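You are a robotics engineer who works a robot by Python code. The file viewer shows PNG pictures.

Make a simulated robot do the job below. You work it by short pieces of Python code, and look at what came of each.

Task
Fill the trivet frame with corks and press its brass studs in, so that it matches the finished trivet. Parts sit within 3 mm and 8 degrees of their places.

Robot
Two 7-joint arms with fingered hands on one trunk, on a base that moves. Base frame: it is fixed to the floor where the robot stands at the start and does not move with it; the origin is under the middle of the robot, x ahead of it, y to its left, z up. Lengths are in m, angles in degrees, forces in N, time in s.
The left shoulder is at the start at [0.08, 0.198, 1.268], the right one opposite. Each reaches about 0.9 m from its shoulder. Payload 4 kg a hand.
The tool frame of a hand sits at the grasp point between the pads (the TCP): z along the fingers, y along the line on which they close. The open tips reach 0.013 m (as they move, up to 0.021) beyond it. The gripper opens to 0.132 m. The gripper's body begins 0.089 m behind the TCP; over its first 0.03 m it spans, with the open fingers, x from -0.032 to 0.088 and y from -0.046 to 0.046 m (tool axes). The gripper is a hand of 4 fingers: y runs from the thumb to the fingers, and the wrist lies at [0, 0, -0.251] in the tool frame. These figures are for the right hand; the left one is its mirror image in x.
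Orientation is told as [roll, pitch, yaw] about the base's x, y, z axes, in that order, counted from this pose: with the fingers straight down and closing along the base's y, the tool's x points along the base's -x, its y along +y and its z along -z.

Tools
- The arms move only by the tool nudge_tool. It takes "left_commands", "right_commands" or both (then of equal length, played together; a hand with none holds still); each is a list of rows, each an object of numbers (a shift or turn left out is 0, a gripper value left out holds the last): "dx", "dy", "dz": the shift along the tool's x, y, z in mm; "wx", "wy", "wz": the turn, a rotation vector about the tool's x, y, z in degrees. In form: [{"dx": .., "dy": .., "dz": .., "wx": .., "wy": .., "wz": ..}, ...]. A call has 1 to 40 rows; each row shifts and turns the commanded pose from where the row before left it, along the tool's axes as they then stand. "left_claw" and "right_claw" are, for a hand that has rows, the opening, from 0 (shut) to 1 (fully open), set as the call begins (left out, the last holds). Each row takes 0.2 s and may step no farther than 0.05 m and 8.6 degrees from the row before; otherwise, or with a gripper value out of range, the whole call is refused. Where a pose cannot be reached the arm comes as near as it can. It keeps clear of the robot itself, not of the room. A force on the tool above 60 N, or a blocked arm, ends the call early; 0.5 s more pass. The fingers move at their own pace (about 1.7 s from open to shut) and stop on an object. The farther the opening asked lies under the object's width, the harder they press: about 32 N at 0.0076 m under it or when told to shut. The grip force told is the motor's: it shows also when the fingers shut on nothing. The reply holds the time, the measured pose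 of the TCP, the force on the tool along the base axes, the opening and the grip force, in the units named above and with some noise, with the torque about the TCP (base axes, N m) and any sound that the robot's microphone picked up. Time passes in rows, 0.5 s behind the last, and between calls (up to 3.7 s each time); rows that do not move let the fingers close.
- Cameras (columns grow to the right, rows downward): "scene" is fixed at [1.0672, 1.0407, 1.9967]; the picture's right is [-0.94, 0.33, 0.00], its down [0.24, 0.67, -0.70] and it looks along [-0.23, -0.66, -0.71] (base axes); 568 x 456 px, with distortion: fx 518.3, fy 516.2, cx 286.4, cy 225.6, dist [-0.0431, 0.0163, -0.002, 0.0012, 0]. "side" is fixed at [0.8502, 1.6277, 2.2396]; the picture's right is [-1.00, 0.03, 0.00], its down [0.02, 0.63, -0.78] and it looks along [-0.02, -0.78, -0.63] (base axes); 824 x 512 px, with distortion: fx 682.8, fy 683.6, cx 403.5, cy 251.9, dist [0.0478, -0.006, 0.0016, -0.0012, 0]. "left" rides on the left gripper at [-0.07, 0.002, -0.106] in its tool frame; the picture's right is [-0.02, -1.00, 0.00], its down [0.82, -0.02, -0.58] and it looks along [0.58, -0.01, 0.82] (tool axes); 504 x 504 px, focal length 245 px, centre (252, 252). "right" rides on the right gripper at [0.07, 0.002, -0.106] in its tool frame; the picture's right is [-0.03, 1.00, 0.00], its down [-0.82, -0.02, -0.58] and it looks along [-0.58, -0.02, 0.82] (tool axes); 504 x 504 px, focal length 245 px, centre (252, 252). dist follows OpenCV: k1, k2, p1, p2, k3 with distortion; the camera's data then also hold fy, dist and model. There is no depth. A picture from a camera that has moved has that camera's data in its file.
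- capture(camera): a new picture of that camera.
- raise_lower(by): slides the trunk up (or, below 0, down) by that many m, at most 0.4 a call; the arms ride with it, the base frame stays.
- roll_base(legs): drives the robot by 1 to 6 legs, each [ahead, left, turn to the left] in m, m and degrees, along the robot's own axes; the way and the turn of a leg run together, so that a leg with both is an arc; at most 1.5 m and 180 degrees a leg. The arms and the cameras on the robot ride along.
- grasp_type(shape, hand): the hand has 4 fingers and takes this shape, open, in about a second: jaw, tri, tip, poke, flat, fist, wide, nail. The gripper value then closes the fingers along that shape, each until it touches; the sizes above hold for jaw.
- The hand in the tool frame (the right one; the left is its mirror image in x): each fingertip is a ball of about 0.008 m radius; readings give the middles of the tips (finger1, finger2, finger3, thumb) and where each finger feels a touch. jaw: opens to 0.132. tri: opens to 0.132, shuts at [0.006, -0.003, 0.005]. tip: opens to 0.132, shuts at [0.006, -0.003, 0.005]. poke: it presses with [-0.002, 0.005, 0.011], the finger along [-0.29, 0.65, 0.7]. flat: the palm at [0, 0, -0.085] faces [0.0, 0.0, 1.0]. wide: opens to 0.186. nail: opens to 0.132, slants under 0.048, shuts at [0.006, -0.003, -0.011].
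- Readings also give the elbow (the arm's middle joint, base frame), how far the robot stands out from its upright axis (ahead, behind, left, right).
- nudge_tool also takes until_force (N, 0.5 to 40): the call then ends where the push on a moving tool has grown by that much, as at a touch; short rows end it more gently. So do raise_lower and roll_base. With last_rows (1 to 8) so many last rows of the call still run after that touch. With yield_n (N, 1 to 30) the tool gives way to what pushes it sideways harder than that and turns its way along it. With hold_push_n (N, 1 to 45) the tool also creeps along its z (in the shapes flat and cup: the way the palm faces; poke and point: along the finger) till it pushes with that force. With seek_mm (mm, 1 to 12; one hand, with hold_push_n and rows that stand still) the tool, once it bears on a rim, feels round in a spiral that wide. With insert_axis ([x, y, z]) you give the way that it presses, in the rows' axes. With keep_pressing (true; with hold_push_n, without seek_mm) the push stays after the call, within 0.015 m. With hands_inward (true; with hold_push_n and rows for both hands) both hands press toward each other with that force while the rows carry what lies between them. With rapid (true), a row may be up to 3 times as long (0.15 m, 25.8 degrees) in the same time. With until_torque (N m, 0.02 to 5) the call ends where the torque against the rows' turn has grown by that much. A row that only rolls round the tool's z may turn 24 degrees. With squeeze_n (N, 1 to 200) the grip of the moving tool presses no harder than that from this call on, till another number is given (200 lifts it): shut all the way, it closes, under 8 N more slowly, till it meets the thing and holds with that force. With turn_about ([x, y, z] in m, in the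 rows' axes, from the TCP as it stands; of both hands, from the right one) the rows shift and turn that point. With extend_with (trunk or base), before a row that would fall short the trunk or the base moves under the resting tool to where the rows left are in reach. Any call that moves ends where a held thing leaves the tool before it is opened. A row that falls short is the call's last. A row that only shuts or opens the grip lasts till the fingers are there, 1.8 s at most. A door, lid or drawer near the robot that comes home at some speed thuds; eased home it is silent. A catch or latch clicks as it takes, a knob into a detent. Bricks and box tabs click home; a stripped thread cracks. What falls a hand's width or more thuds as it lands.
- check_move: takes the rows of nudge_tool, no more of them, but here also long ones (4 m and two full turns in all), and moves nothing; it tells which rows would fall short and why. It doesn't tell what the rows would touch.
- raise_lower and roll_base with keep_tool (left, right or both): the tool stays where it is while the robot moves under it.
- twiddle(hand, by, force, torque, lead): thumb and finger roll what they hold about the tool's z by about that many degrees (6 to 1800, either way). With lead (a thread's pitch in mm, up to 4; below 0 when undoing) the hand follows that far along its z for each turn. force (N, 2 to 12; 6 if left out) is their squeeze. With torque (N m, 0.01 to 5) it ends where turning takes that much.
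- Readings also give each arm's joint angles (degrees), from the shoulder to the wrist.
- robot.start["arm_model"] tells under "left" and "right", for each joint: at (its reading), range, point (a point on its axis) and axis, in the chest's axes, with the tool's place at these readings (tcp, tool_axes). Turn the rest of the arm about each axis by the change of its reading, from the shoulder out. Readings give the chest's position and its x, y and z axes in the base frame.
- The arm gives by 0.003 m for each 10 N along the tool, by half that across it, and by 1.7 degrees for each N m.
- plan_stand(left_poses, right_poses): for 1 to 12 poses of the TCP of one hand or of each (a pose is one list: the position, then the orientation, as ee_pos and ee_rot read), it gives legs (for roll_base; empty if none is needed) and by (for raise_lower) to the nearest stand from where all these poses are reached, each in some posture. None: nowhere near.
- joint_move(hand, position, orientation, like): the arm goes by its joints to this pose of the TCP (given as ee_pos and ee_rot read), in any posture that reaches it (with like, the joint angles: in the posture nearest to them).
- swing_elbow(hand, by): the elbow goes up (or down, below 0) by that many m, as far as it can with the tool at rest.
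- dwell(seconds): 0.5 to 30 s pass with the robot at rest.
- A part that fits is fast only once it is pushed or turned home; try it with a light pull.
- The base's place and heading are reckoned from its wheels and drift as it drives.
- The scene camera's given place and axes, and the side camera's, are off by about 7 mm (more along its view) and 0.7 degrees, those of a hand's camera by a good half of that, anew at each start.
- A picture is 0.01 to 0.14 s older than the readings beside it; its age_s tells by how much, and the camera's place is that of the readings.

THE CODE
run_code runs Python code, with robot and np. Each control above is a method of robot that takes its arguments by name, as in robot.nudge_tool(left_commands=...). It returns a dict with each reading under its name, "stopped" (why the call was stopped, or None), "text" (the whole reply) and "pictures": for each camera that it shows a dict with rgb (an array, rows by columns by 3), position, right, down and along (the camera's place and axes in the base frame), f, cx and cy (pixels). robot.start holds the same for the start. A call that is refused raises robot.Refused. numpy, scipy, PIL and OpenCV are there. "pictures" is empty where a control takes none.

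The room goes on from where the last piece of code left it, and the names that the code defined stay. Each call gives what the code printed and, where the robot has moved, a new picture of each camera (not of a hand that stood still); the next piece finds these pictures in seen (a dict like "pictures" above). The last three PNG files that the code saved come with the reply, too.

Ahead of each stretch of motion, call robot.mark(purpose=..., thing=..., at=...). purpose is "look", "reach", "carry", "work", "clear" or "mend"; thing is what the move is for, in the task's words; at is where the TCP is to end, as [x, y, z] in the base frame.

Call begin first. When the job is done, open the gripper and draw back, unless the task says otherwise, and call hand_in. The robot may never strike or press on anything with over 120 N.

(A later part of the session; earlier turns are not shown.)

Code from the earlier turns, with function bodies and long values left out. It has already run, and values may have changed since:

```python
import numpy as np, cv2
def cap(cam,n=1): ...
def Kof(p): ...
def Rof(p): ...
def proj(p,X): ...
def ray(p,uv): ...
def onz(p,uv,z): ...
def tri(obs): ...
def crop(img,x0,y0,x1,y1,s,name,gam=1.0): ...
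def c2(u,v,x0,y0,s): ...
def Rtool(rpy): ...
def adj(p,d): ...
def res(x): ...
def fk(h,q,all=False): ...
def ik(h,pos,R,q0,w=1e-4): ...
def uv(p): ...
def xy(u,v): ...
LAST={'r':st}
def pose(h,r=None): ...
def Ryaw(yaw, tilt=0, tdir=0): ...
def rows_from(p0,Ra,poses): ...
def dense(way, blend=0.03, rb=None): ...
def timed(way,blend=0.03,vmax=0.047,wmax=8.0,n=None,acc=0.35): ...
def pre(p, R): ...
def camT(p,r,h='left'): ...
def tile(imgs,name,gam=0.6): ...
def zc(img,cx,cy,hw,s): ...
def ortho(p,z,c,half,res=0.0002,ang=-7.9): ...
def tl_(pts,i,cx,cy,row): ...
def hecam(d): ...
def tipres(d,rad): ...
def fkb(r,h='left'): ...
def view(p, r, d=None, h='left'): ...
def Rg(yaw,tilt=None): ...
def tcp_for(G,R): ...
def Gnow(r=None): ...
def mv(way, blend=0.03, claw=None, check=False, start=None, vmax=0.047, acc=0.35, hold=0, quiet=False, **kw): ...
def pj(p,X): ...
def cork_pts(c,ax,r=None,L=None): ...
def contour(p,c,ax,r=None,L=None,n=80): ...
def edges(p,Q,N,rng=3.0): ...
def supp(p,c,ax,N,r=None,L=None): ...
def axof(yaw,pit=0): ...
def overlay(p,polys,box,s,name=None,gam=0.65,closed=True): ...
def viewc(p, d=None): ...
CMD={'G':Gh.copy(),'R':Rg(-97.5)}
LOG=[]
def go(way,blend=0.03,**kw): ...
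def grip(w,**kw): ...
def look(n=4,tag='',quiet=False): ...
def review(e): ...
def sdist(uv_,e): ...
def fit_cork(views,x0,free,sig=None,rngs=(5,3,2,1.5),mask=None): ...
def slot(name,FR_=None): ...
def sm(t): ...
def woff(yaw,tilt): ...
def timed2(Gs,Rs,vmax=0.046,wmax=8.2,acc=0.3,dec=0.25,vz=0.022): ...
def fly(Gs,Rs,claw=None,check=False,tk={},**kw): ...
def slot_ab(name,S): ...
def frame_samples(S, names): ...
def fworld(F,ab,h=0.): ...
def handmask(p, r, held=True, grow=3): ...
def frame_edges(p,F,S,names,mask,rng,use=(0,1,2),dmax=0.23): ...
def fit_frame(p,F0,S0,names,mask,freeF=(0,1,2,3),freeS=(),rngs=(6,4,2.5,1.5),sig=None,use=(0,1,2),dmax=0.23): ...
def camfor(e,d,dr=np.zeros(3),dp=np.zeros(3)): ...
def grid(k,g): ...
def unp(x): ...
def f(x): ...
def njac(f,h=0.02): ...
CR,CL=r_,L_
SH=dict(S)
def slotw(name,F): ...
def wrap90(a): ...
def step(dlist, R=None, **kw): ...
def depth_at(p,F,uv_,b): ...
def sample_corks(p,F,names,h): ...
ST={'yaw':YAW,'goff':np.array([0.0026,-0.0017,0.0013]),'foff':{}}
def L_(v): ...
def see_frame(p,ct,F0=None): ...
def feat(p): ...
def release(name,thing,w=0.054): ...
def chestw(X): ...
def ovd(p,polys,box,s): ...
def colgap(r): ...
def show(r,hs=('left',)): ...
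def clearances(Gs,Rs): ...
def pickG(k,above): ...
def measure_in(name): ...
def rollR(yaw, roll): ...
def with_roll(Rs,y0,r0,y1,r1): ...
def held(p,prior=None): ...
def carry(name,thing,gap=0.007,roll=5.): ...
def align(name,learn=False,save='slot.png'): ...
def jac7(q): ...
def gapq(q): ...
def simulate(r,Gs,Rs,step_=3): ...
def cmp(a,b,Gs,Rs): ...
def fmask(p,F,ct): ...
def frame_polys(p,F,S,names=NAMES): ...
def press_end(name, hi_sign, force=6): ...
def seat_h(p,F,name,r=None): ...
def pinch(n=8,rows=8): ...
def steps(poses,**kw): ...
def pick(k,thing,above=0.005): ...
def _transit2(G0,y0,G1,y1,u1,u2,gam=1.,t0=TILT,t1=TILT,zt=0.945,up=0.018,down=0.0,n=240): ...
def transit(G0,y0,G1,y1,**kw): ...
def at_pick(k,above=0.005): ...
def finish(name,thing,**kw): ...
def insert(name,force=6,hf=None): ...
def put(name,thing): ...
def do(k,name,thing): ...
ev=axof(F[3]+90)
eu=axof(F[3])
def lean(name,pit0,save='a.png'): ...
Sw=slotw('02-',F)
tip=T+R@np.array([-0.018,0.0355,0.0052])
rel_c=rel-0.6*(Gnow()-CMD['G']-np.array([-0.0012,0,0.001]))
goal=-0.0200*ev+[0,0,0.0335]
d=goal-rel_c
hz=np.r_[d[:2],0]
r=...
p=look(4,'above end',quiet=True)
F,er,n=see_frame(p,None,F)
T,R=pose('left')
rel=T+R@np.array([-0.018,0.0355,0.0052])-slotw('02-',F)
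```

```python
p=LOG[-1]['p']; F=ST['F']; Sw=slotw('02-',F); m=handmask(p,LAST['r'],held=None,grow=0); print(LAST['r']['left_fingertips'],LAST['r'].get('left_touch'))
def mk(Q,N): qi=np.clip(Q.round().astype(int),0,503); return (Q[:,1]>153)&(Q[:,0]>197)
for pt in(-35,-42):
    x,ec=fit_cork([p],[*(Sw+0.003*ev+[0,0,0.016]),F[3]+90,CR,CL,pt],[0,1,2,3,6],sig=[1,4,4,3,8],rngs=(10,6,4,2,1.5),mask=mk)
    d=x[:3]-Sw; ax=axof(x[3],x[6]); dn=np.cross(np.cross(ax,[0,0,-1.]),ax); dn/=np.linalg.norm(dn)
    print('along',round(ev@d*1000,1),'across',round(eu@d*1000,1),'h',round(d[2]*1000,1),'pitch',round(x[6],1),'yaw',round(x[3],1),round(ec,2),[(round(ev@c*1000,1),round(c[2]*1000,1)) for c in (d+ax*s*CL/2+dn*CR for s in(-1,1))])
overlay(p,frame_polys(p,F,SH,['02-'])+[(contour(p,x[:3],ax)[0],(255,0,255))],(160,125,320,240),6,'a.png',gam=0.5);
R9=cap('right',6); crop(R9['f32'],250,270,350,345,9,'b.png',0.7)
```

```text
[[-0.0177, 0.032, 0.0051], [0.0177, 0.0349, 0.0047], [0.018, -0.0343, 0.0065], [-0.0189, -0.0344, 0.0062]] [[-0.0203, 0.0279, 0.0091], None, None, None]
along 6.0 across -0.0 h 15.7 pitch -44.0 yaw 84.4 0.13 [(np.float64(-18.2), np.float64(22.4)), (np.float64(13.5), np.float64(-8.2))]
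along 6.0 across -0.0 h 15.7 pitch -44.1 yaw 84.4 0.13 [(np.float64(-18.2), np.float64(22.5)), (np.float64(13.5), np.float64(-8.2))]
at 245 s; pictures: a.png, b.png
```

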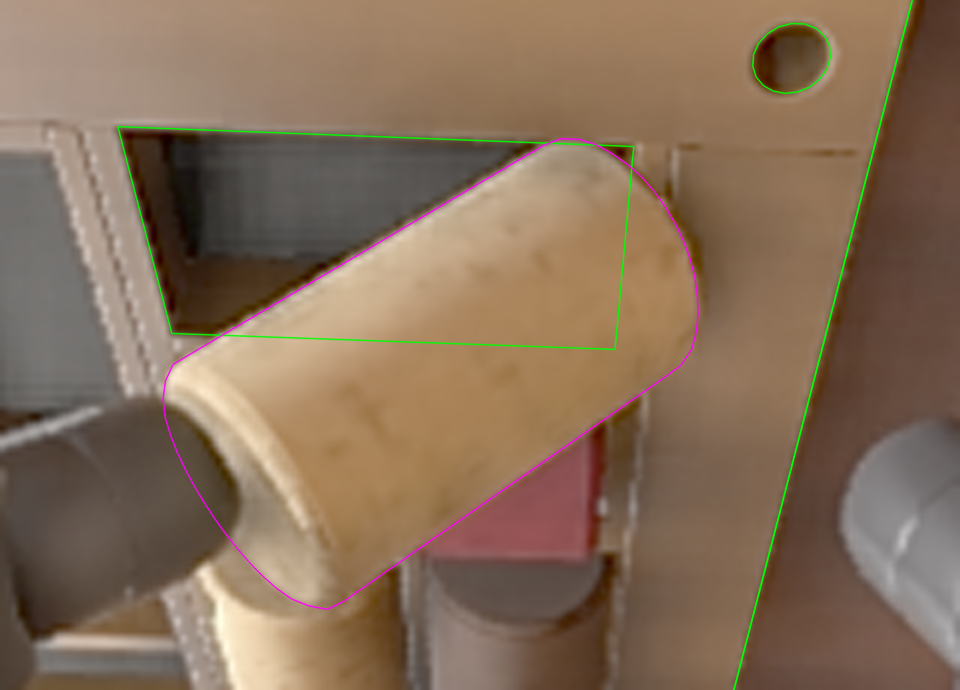

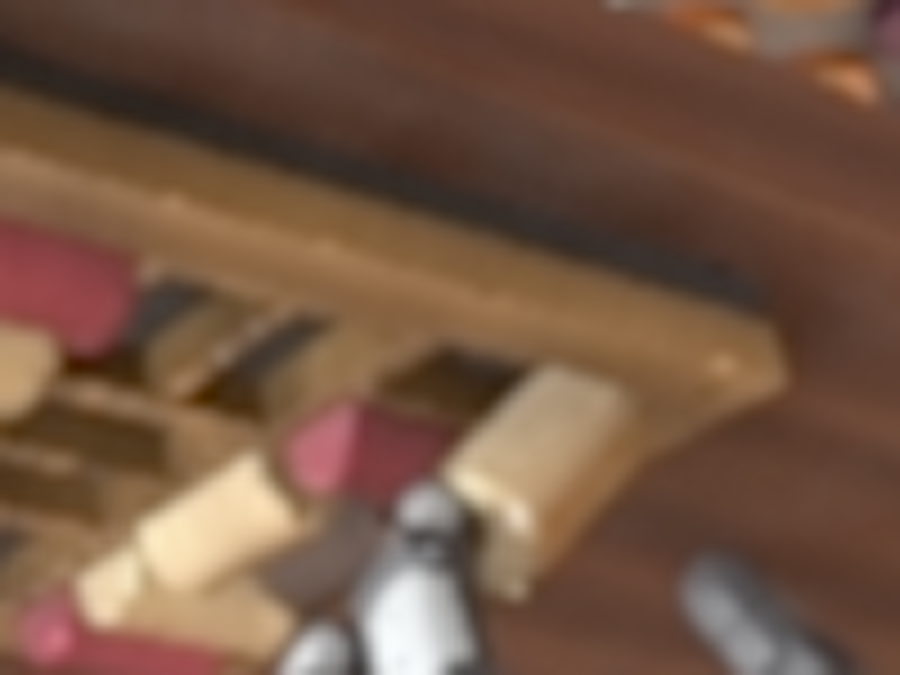

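```python
path=[(-20.0,33.5),(-22.4,28.3),(-23.9,23.1),(-24.9,18.0),(-25.0,13.5),(-23.8,11.0),(-22.8,9.0),(-22.3,7.5)]
P_=np.array([a*1e-3*ev+[0,0,b*1e-3] for a,b in path])
robot.mark(purpose='mend',thing='tan cork',at=L_(pose('left')[0]+P_[-1]-P_[0]))
r=step(np.diff(P_,axis=0),until_force=13); print(r['left_fingertips'],r.get('left_touch'))
lean('02-',(0,-7,-14)); print(ST['F'].round(4))
```

```text
t 247.3 left [0.6918, -0.3135, 0.9044] [1.1, 25.1, 175.4] F [-1.9, -5.2, 9.2] w 0.0545 g 0.0 q [-30.6, -15.3, 79.2, 37.0, 12.4, -108.6, 9.7]
[[-0.0177, 0.0377, 0.0055], [0.0177, 0.0349, 0.0047], [0.018, -0.0343, 0.0065], [-0.0189, -0.0344, 0.0062]] [[-0.0208, 0.0347, 0.0113], None, None, None]
start 0 -> along 1.1 h 3.4 pitch -2.3 fit 0.54
start -7 -> along 0.7 h 5.2 pitch -14.3 fit 0.17
start -14 -> along 0.1 h 8.2 pitch -14.5 fit 0.18
[ 0.7422 -0.3844  0.8819 -5.0389  0.3177  0.0417]
at 247 s; pictures: scene, left, side, a.png
```

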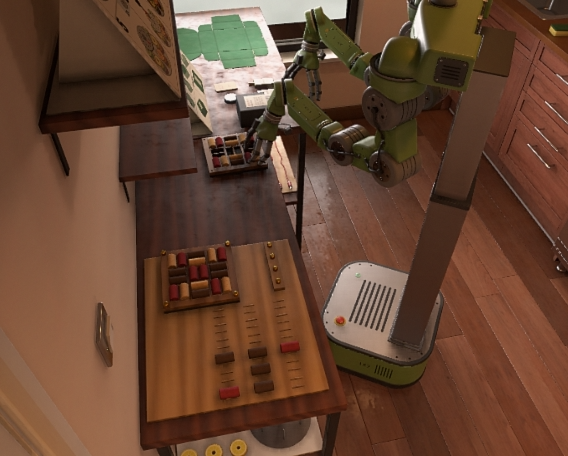

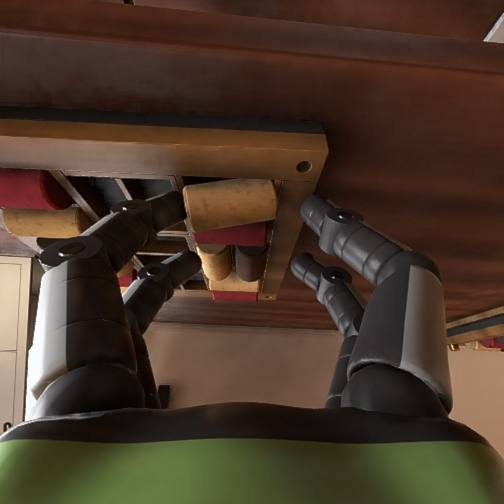

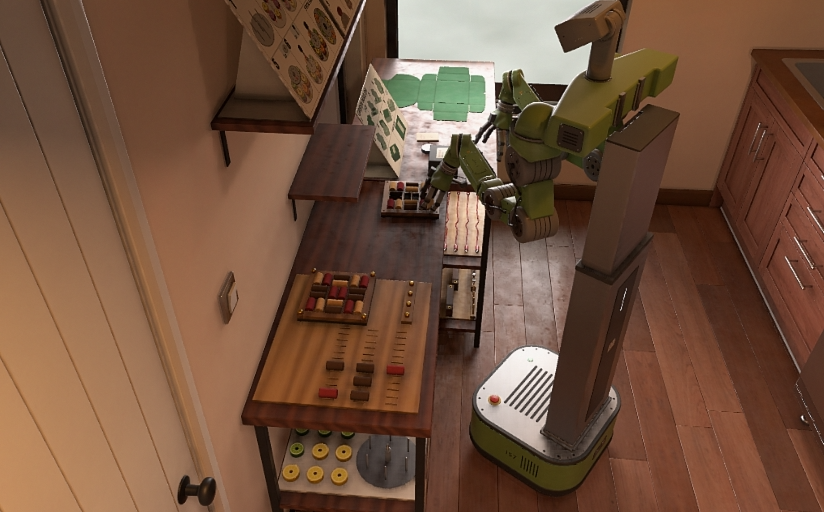

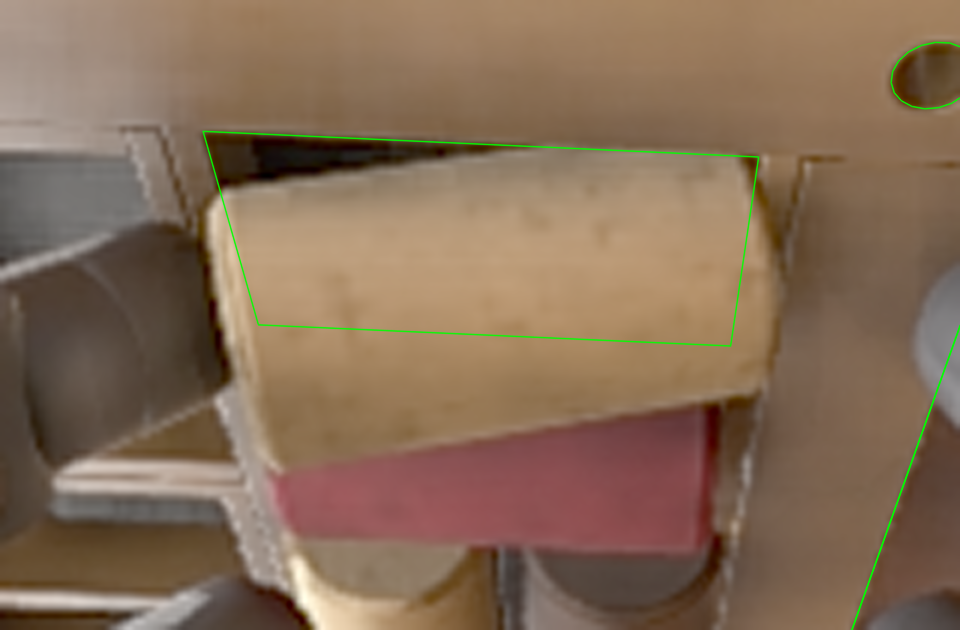

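```python
Sw=slotw('02-',ST['F']); sg=np.sign(Rg(ST['yaw'])[:,1]@ev)
# commanded pinch point relative to the slot, from the unloaded state
Grel=(-22.3+35.5)*1e-3*ev+[0,0,0.0075]
S0=CMD['G']-Grel
def rp(a,h,ro): return (S0+a*1e-3*ev+[0,0,h*1e-3],rollR(ST['yaw'],ro*sg)@Rg(ST['yaw']))
robot.mark(purpose='mend',thing='tan cork',at=L_(tcp_for(*rp(2,16.5,11))))
r=steps([rp(9,9.5,0),rp(4.5,10.5,0),rp(1.5,12.5,2),rp(1.0,15.5,6),rp(1.5,16.8,10),rp(2,16.8,11)],left_claw=0.051/0.132); ST['roll']=11*sg
p=look(6,'regrip'); F,er,n=see_frame(p,None,ST['F']); ST['F']=F; Sw=slotw('02-',F); T,R=pose('left')
for i in(0,3): rel=T+R@np.array(r['left_fingertips'][i])-Sw; print('tip along,across,up',round(ev@rel*1000,1),round(eu@rel*1000,1),round(rel[2]*1000,1))
print(r.get('left_touch'),er,n); lean('02-',(-14,))
```

```text
t 249.0 left [0.6924, -0.3153, 0.9106] [11.2, 24.4, 179.5] F [-0.1, 5.3, 3.1] w 0.0541 g 0.1 q [-28.6, -23.2, 81.2, 45.1, 12.6, -100.2, 6.7]
regrip G [ 0.6783 -0.3163  0.8982] read-cmd [-0.7  3.5  0.7] [0.82 0.11 0.06]
tip along,across,up -27.9 0.8 19.9
tip along,across,up 41.9 1.2 7.4
[None, None, None, [-0.0234, -0.0413, 0.0132]] 0.13787212519988823 51
start -14 -> along 0.6 h 5.4 pitch -14.7 fit 0.21
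at 249 s; pictures: scene, left, side, a.png
```

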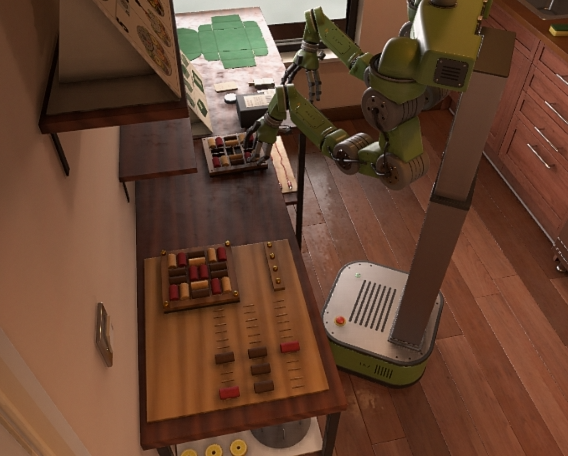

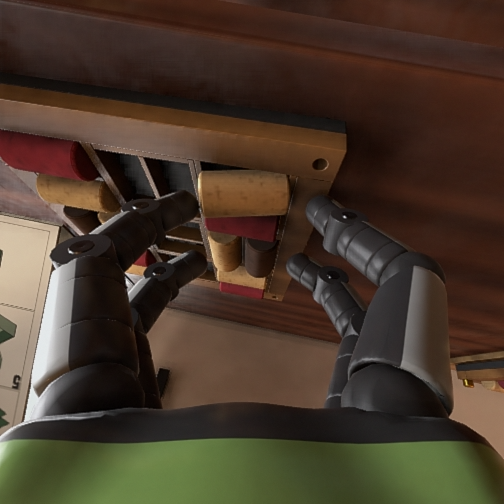

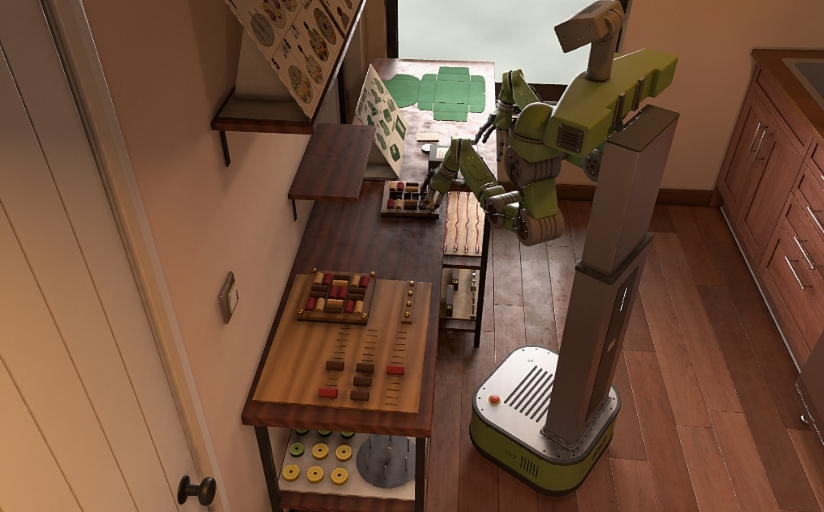

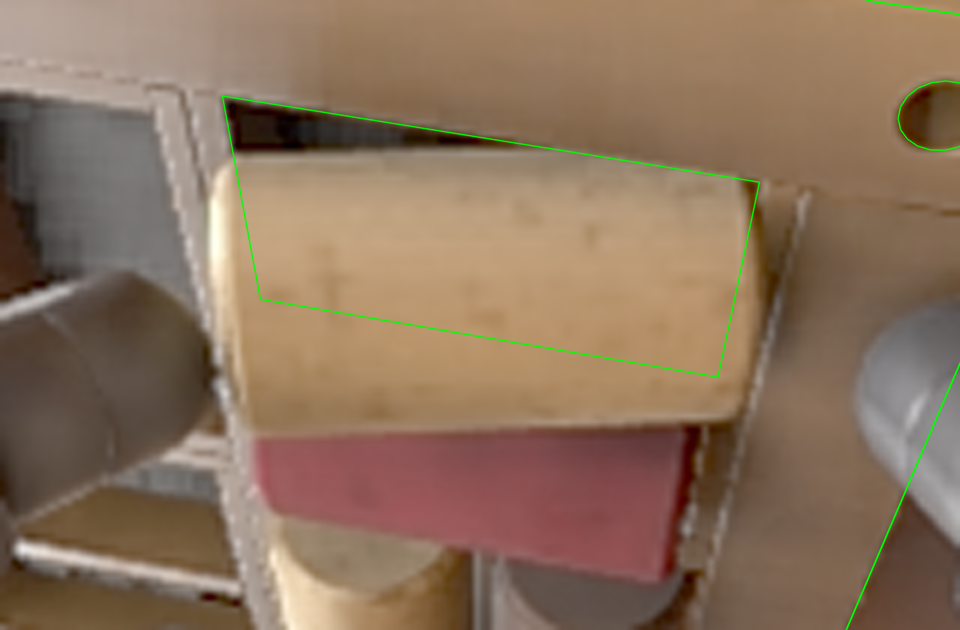

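```python
r=step([[0,0,0.0022],-0.001*ev+[0,0,0.0008]])
p=look(6,'regrip'); F,er,n=see_frame(p,None,ST['F']); ST['F']=F; Sw=slotw('02-',F); T,R=pose('left')
for i in(0,3): rel=T+R@np.array(r['left_fingertips'][i])-Sw; print('tip along,across,up',round(ev@rel*1000,1),round(eu@rel*1000,1),round(rel[2]*1000,1))
print(r['left_fingertips'],r.get('left_touch'),er,n,F.round(4)); lean('02-',(-14,))
```

```text
t 249.9 left [0.6937, -0.3159, 0.9107] [10.9, 24.4, 179.3] F [-0.2, 7.9, 1.4] w 0.0525 g 0.1 q [-28.6, -23.0, 81.2, 44.8, 12.6, -100.5, 6.7]
regrip G [ 0.6796 -0.3168  0.8983] read-cmd [ 0.7  4.  -2.2] [ 1.1   0.1  -0.02]
tip along,across,up -26.3 1.0 20.1
tip along,across,up 41.5 0.4 7.6
[[-0.0182, 0.0337, 0.0056], [0.0183, 0.0336, 0.0056], [0.0184, -0.0326, 0.0052], [-0.019, -0.0353, 0.006]] [None, None, None, [-0.0246, -0.0396, 0.0139]] 0.13393578338181988 53 [ 0.7423 -0.3849  0.8835 -4.9177  0.3277  0.015 ]
start -14 -> along 0.4 h 7.3 pitch -14.5 fit 0.22
at 250 s; pictures: scene, side, a.png
```

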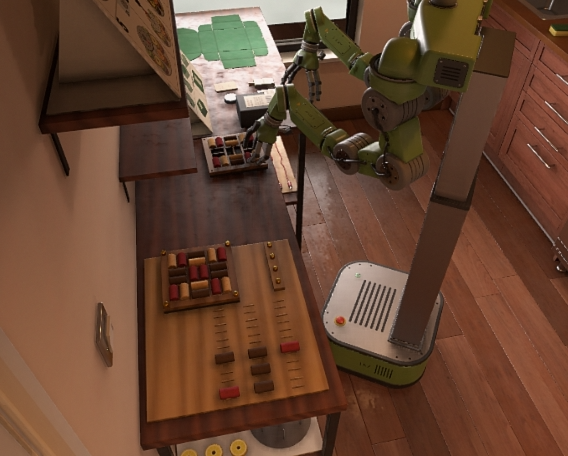

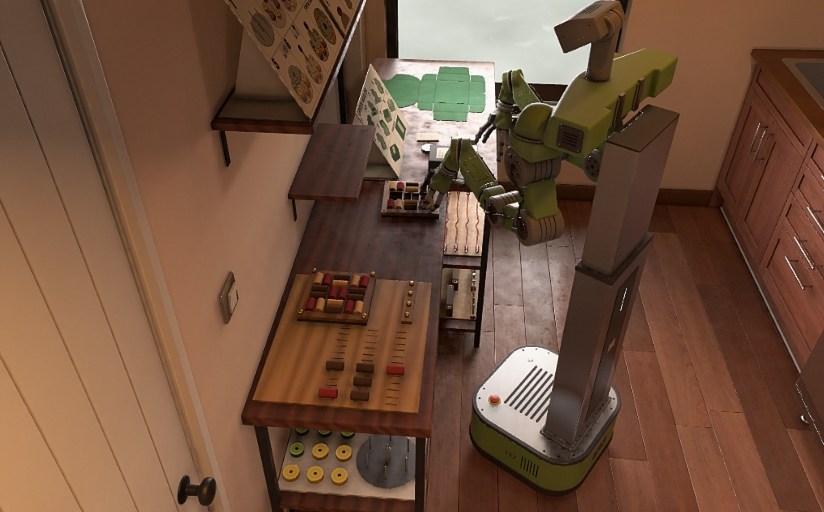

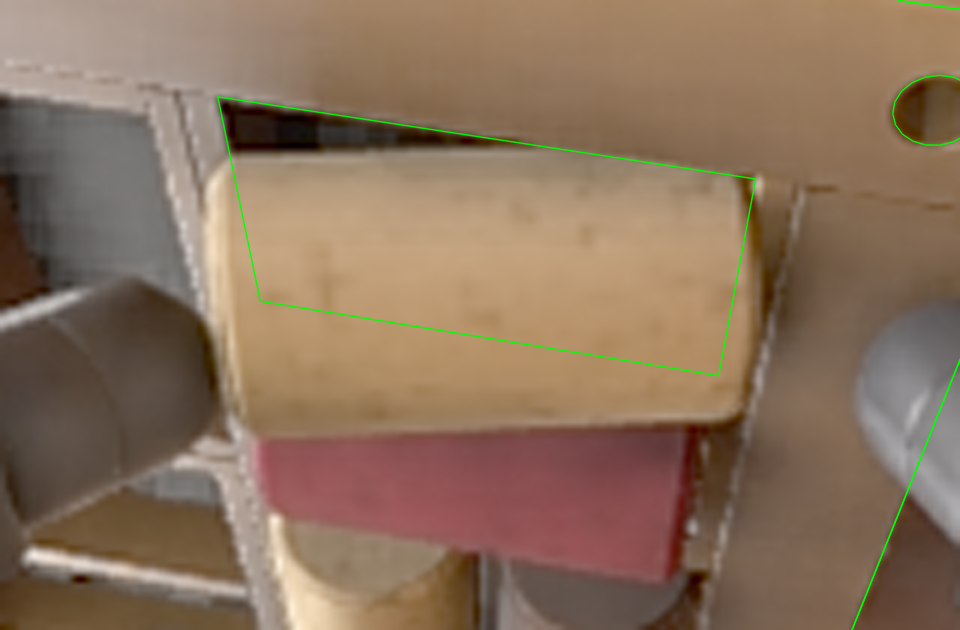

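```python
S0=CMD['G']-(0.003*ev+[0,0,0.0174])
r=steps([rp(6.5,17.4,11),rp(8,18,10.5),rp(7.5,19.5,9),rp(4,19,8),rp(2,17,8)]); ST['roll']=8*sg
def tips_rel():
    p=look(6,'regrip'); F,er,n=see_frame(p,None,ST['F']); ST['F']=F; Sw=slotw('02-',F); T,R=pose('left'); r=LAST['r']
    for i in(0,3): rel=T+R@np.array(r['left_fingertips'][i])-Sw; print('tip along,across,up',round(ev@rel*1000,1),round(eu@rel*1000,1),round(rel[2]*1000,1))
    print(r['left_fingertips'],r.get('left_touch'),er,n,F.round(4))
tips_rel(); lean('02-',(-14,))
```

```text
t 251.4 left [0.6917, -0.3225, 0.9117] [8.7, 24.8, 178.9] F [-0.2, -0.5, 0.2] w 0.0504 g 0.0 q [-29.6, -20.1, 80.5, 42.2, 12.2, -102.6, 8.4]
regrip G [ 0.6777 -0.3231  0.8991] read-cmd [-1.1 -1.3 -1. ] [ 0.1  -0.06  0.5 ]
tip along,across,up -29.8 0.7 19.7
tip along,across,up 35.3 -0.8 10.9
[[-0.0184, 0.0335, 0.0053], [0.0183, 0.0336, 0.0056], [0.0184, -0.0326, 0.0052], [-0.0192, -0.0322, 0.0047]] [None, None, None, [-0.0241, -0.0364, 0.0143]] 0.15201000605683537 55 [ 0.7416 -0.3871  0.8837 -4.3538  0.3545  0.0611]
start -14 -> along -1.4 h 5.8 pitch -15.8 fit 0.18
at 251 s; pictures: scene, left, side, a.png
```

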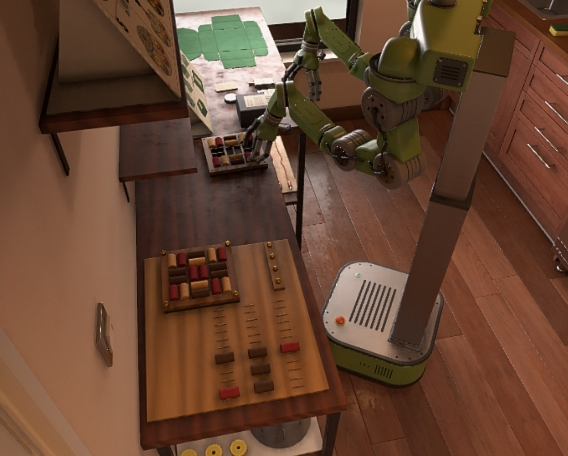

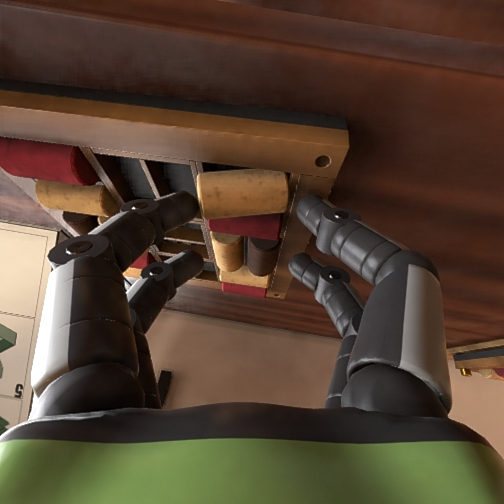

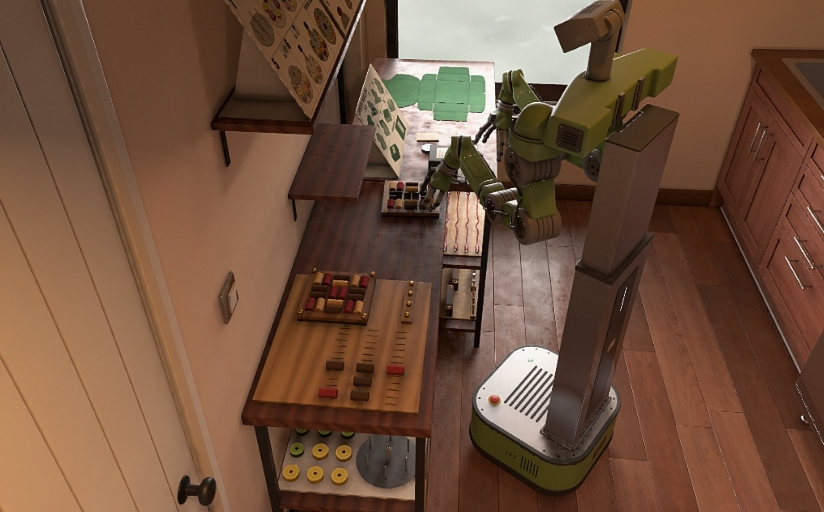

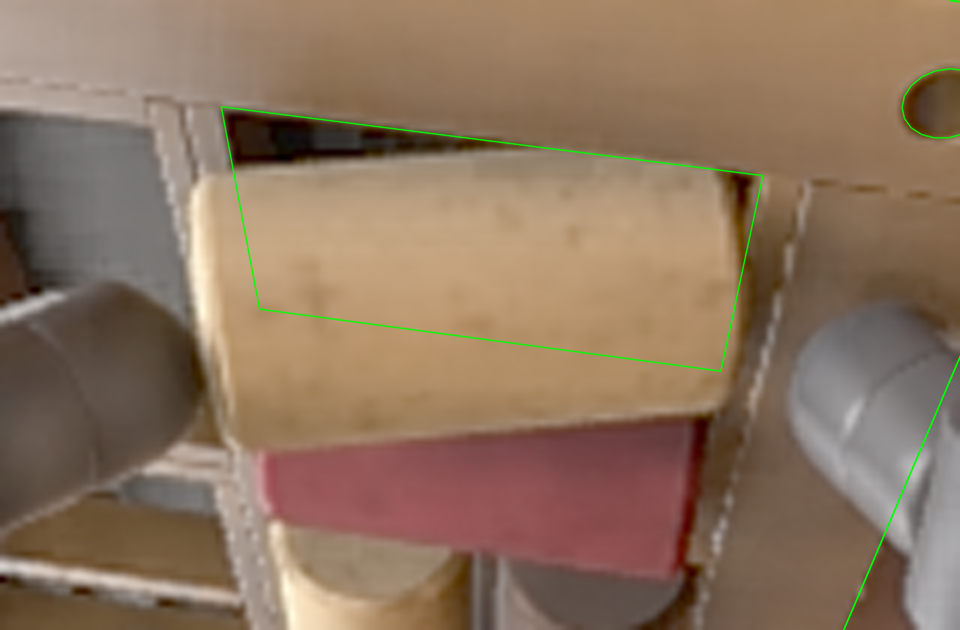

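```python
FW=np.array([0.7417,-0.3868,0.8835,-4.4,0,0]); ev=axof(FW[3]+90); eu=axof(FW[3])
r=step([[0,0,0.0013],-0.0015*ev]); print(r.get('left_touch'))
if not r.get('left_touch') or all(t is None for t in r['left_touch']):
    r=pinch(6,9); print(r['left_fingertips'],r.get('left_touch'))
tips_rel(); lean('02-',(-14,))
```

```text
t 252.2 left [0.6917, -0.3241, 0.9126] [8.7, 24.8, 178.9] F [1.0, -0.4, -0.3] w 0.0515 g 0.0 q [-29.7, -19.3, 80.3, 41.7, 12.2, -102.7, 8.5]
None
t 254.9 left [0.6912, -0.3246, 0.9151] [8.8, 24.8, 178.9] F [-0.6, -0.9, 4.7] w 0.024 g 6.2 q [-29.7, -19.2, 80.5, 41.7, 12.3, -102.9, 8.5]
[[-0.0177, 0.0253, 0.0035], [0.0181, 0.0057, 0.0051], [0.0179, -0.006, 0.0052], [-0.0183, -0.0231, 0.0039]] [[-0.019, 0.0197, 0.0062], None, None, [-0.0202, -0.0232, 0.0098]]
regrip G [ 0.6772 -0.3252  0.9025] read-cmd [-1.5 -1.9  1.2] [ 0.01 -0.06  0.46]
tip along,across,up -24.7 0.5 24.0
tip along,across,up 23.1 0.5 16.7
[[-0.0177, 0.0253, 0.0035], [0.0181, 0.0057, 0.0051], [0.0179, -0.006, 0.0052], [-0.0183, -0.0231, 0.0039]] [[-0.019, 0.0197, 0.0062], None, None, [-0.0202, -0.0232, 0.0098]] 0.1341025849578203 54 [ 0.7408 -0.386   0.8835 -4.4955  0.3902  0.1356]
start -14 -> along -0.8 h 7.6 pitch -22.2 fit 0.21
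at 255 s; pictures: scene, left, side, a.png
```

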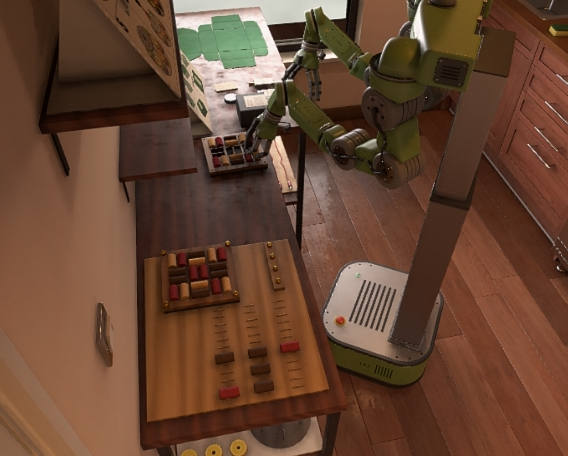

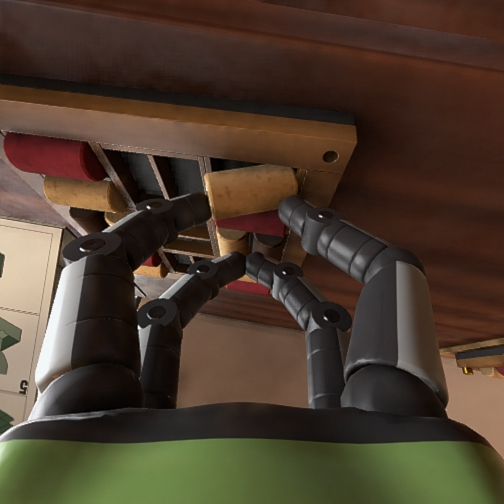

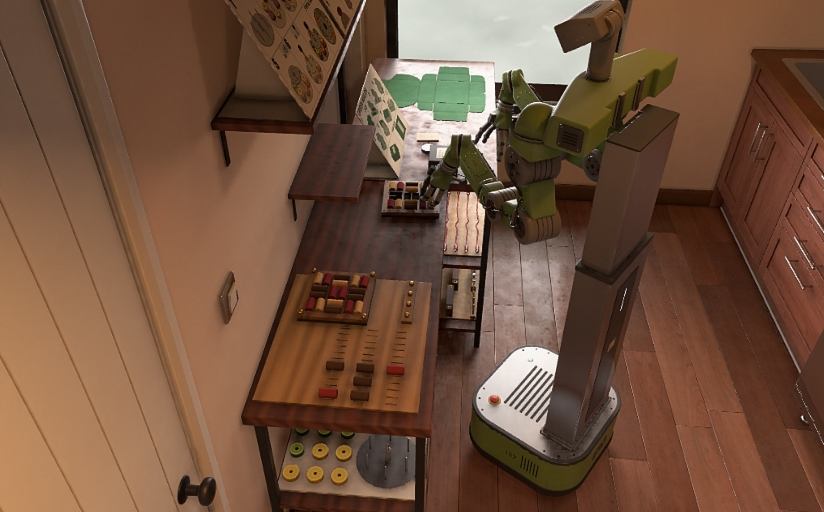

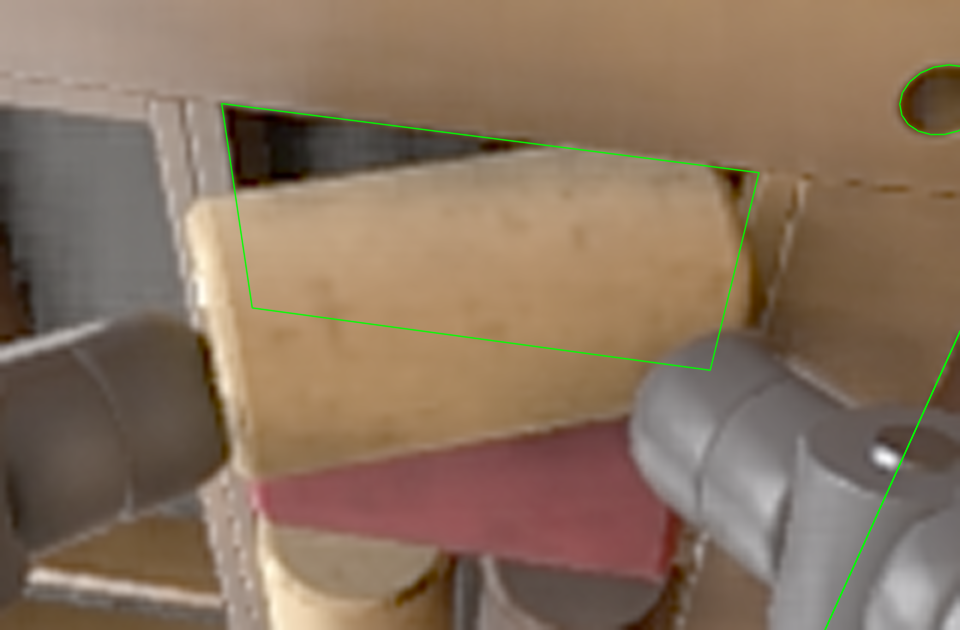

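```python
robot.mark(purpose='mend',thing='tan cork',at=L_(pose('left')[0]+0.012*ev))
r=grip(0.054)
p=look(4,'open'); F,er,n=see_frame(p,None,ST['F']); ST['F']=F; Sw=slotw('02-',F); g=p['G']-Sw; print('G',ev@g*1000,eu@g*1000,g[2]*1000)
lean('02-',(-15,))
S0=CMD['G']-g
r=steps([rp(1.5,21,6),rp(2.5,26,3),rp(5,28.5,0)]); ST['roll']=0.
tips_rel(); lean('02-',(-15,))
```

```text
t 257.1 left [0.6914, -0.3249, 0.9153] [8.7, 24.8, 178.9] F [-0.2, -0.3, -0.4] w 0.0546 g 0.0 q [-29.8, -19.2, 80.5, 41.6, 12.4, -103.1, 8.6]
open G [ 0.6774 -0.3255  0.9027] read-cmd [-1.3 -2.2  1.3] [ 0.1  -0.06  0.5 ]
G -0.2478491475362514 1.6203918324511828 18.60952290601292
start -15 -> along -0.1 h 10.9 pitch -17.6 fit 0.19
t 258.0 left [0.6899, -0.3204, 0.9213] [0.1, 24.8, 175.1] F [1.0, -0.4, -0.1] w 0.0545 g 0.0 q [-31.3, -12.4, 80.2, 34.6, 13.8, -112.2, 11.4]
regrip G [ 0.676  -0.3192  0.9087] read-cmd [-1.5 -1.3 -2.6] [-0.07  0.21  0.33]
tip along,across,up -30.4 -0.2 24.9
tip along,across,up 40.6 0.0 25.5
[[-0.0179, 0.0363, 0.0062], [0.0176, 0.0346, 0.0051], [0.0178, -0.0348, 0.0051], [-0.018, -0.0347, 0.0054]] None 0.1436882656363822 57 [ 0.7407 -0.386   0.8828 -4.4835  0.3475  0.1111]
start -15 -> along -0.9 h 10.3 pitch -17.7 fit 0.22
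at 258 s; pictures: scene, left, side, a.png
```

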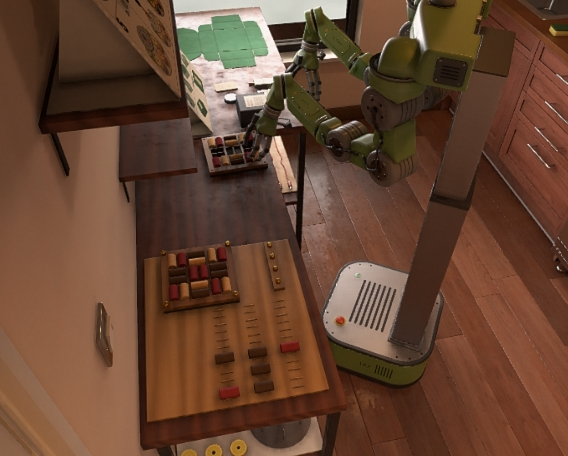

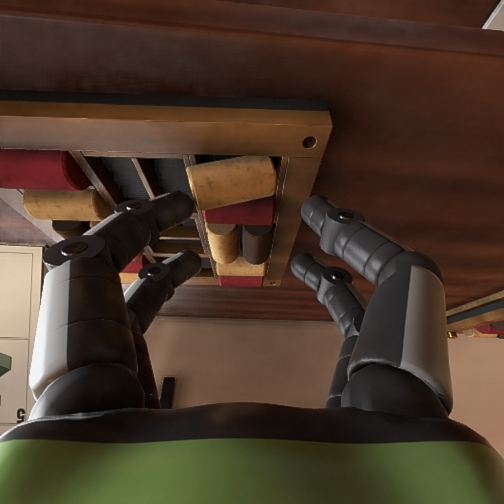

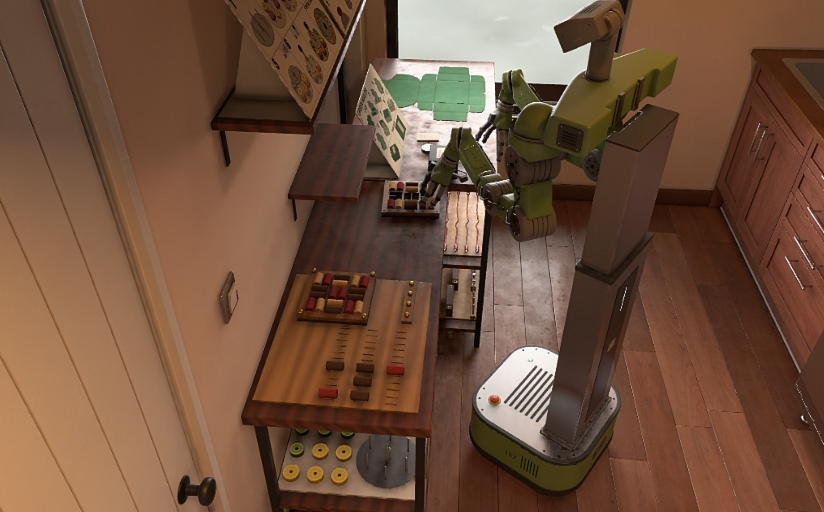

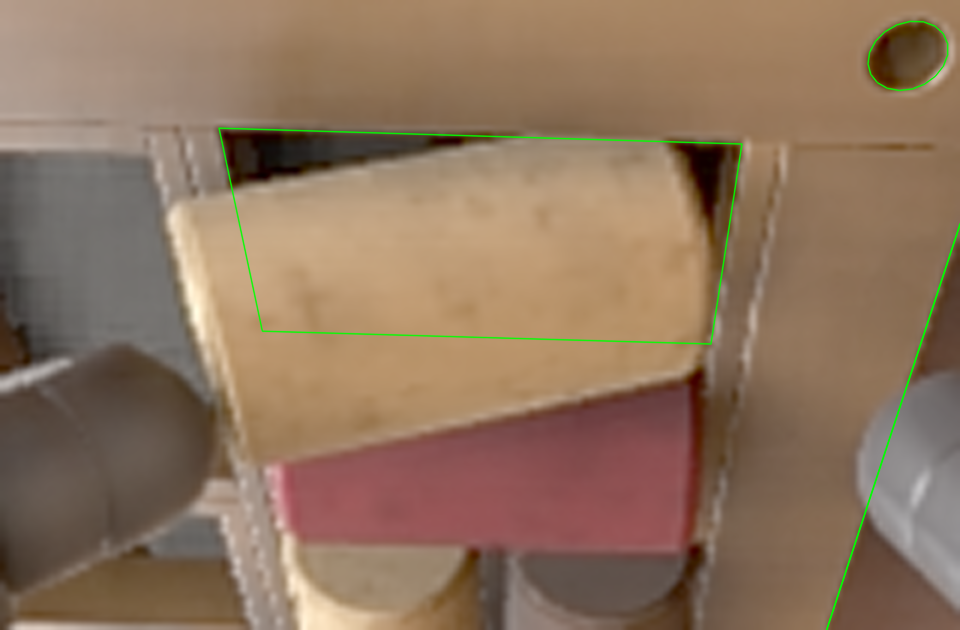

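```python
r=step([0.003*ev,0.002*ev,0.002*ev,0.0015*ev,0.001*ev],until_force=3)
tips_rel(); lean('02-',(-14,))
```

```text
t 259.5 left [0.6927, -0.3115, 0.9235] [-0.5, 25.0, 174.9] F [0.1, -1.2, 1.9] w 0.0546 g 0.1 q [-30.9, -14.5, 81.5, 35.7, 13.9, -113.0, 11.0]
regrip G [ 0.6788 -0.3102  0.9108] read-cmd [ 0.6 -1.8 -0.4] [ 0.45 -0.04  0.38]
tip along,across,up -21.2 0.5 26.4
tip along,across,up 49.8 0.7 27.7
[[-0.0179, 0.0363, 0.0062], [0.0176, 0.0346, 0.0051], [0.0178, -0.0348, 0.0051], [-0.018, -0.0347, 0.0054]] [[-0.0218, 0.0331, 0.0097], None, None, None] 0.13582890519013568 53 [ 0.7422 -0.3861  0.8831 -4.4581  0.3737  0.0974]
start -14 -> along 0.7 h 5.3 pitch -14.4 fit 0.17
at 260 s; pictures: scene, left, side, a.png
```

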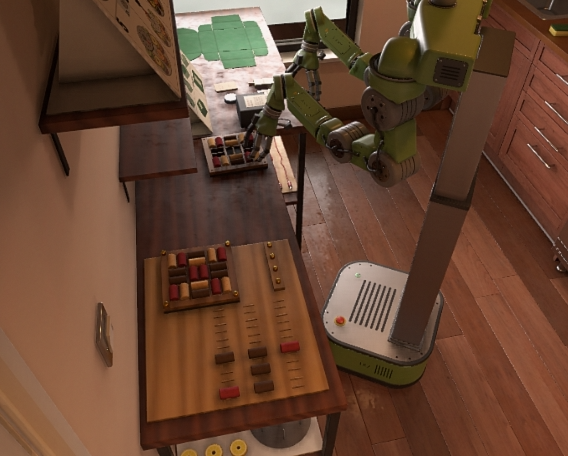

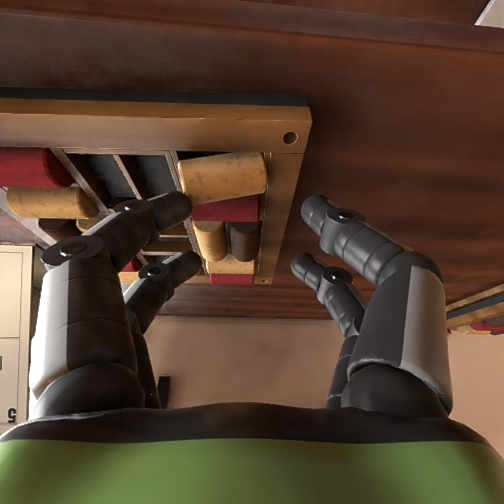

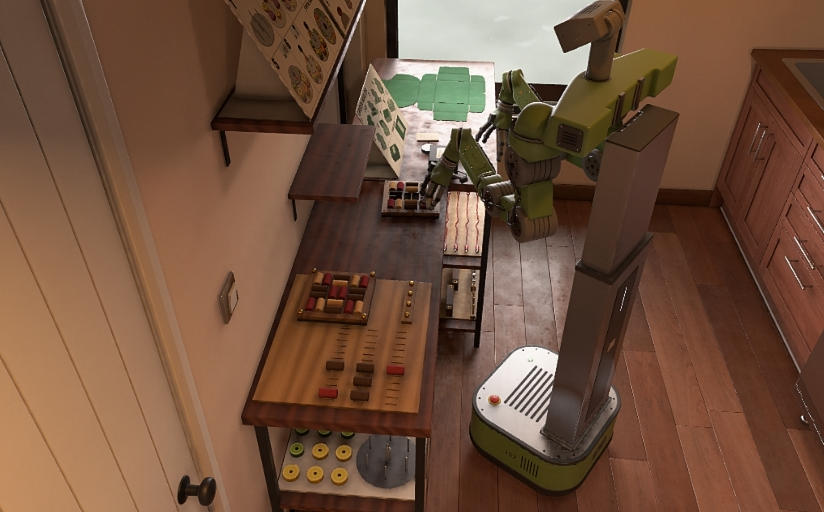

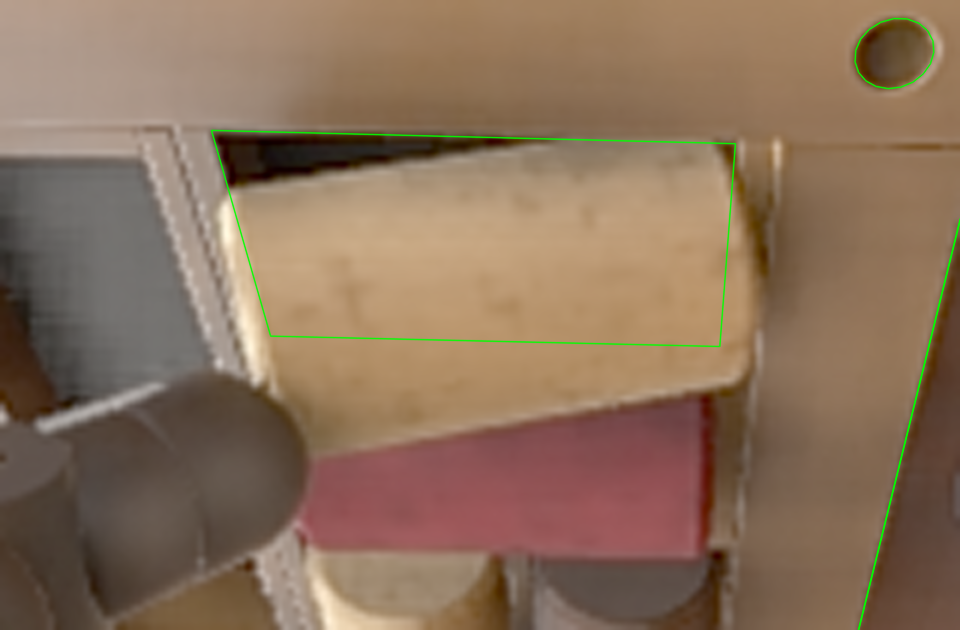

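```python
r=step([0.0003*ev+[0,0,-0.002]]*3+[[0,0,-0.002]]*5,until_force=22)
tips_rel(); lean('02-',(0,-7,-14))
```

```text
t 261.6 left [0.6916, -0.3124, 0.9117] [0.3, 25.0, 175.3] F [-0.8, -6.1, 4.9] w 0.0554 g 0.0 q [-30.8, -14.9, 80.2, 36.1, 12.9, -110.5, 10.6]
regrip G [ 0.6777 -0.3113  0.899 ] read-cmd [-0.6 -3.7  3.8] [-0.27  0.02  0.44]
tip along,across,up -25.7 -0.1 14.7
tip along,across,up 48.7 -0.2 14.9
[[-0.0176, 0.0397, 0.0062], [0.0176, 0.0346, 0.0051], [0.0178, -0.0348, 0.0051], [-0.018, -0.0347, 0.0054]] [[-0.0195, 0.034, 0.0065], None, None, None] 0.15434103949033406 44 [ 0.7421 -0.3861  0.8837 -4.4096  0.3373  0.1083]
start 0 -> along 1.2 h 2.8 pitch -1.5 fit 0.6
start -7 -> along 0.6 h 4.8 pitch -14.4 fit 0.21
start -14 -> along 0.6 h 5.1 pitch -14.3 fit 0.21
at 262 s; pictures: scene, left, side, a.png
```

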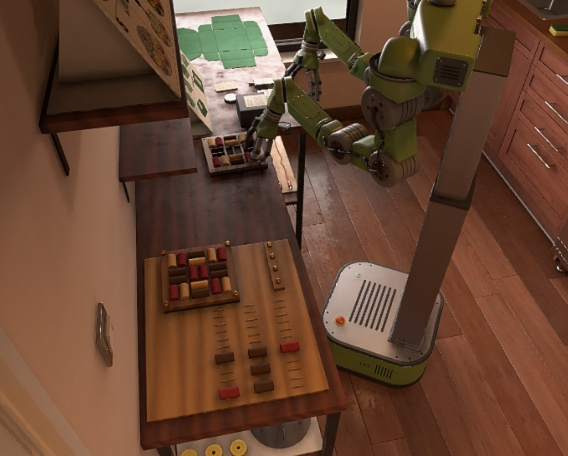

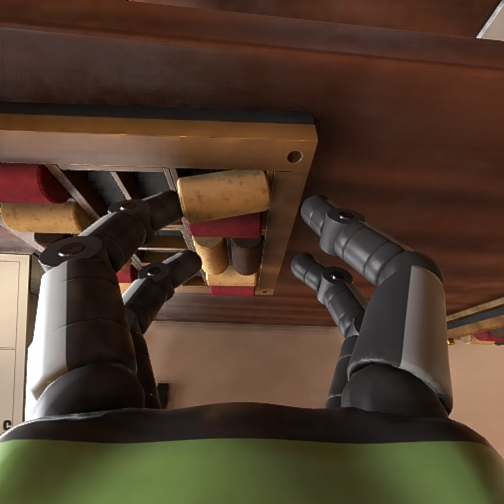

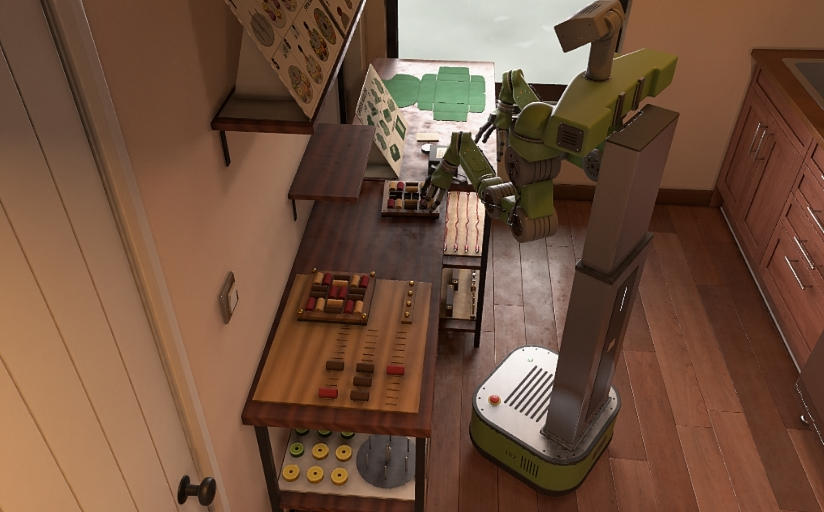

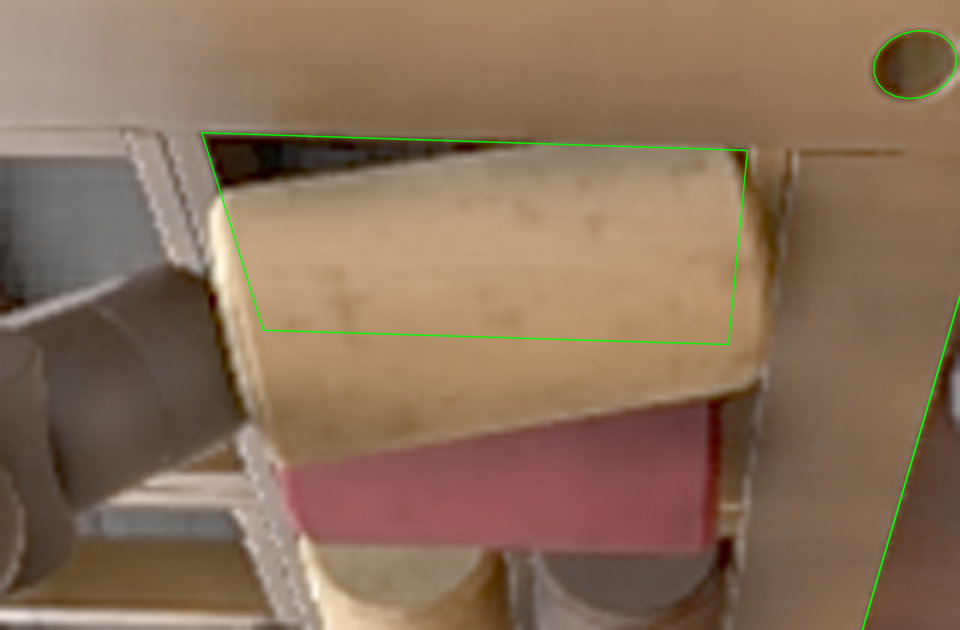

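```python
# the unloaded left tip would now be at about (-19.5, 11)
S0=CMD['G']-((-19.5+35.5)*1e-3*ev+[0,0,0.011])
r=steps([rp(10,14,0),rp(4.5,16,0),rp(3.5,22,0),rp(5,30,0),rp(10,35.5,0),rp(16,36,0),rp(19.5,35,0)])
tips_rel(); lean('02-',(-14,))
```

```text
t 263.4 left [0.6912, -0.3044, 0.9304] [-0.3, 25.0, 174.9] F [0.6, -0.7, 1.0] w 0.0544 g 0.0 q [-30.7, -16.3, 83.6, 36.6, 14.7, -114.3, 11.2]
regrip G [ 0.6773 -0.3031  0.9177] read-cmd [-1.2  0.9 -1.5] [ 0.27 -0.02  0.3 ]
tip along,across,up -15.2 -1.4 34.6
tip along,across,up 55.5 -0.6 35.4
[[-0.0183, 0.036, 0.0058], [0.0176, 0.0346, 0.0051], [0.0178, -0.0348, 0.0051], [-0.018, -0.0347, 0.0054]] [[-0.02, 0.0322, 0.0086], None, None, None] 0.1568734305962948 55 [ 0.7416 -0.3848  0.8822 -4.4903  0.3011  0.1058]
start -14 -> along 2.0 h 11.8 pitch -16.6 fit 0.47
at 263 s; pictures: scene, left, side, a.png
```

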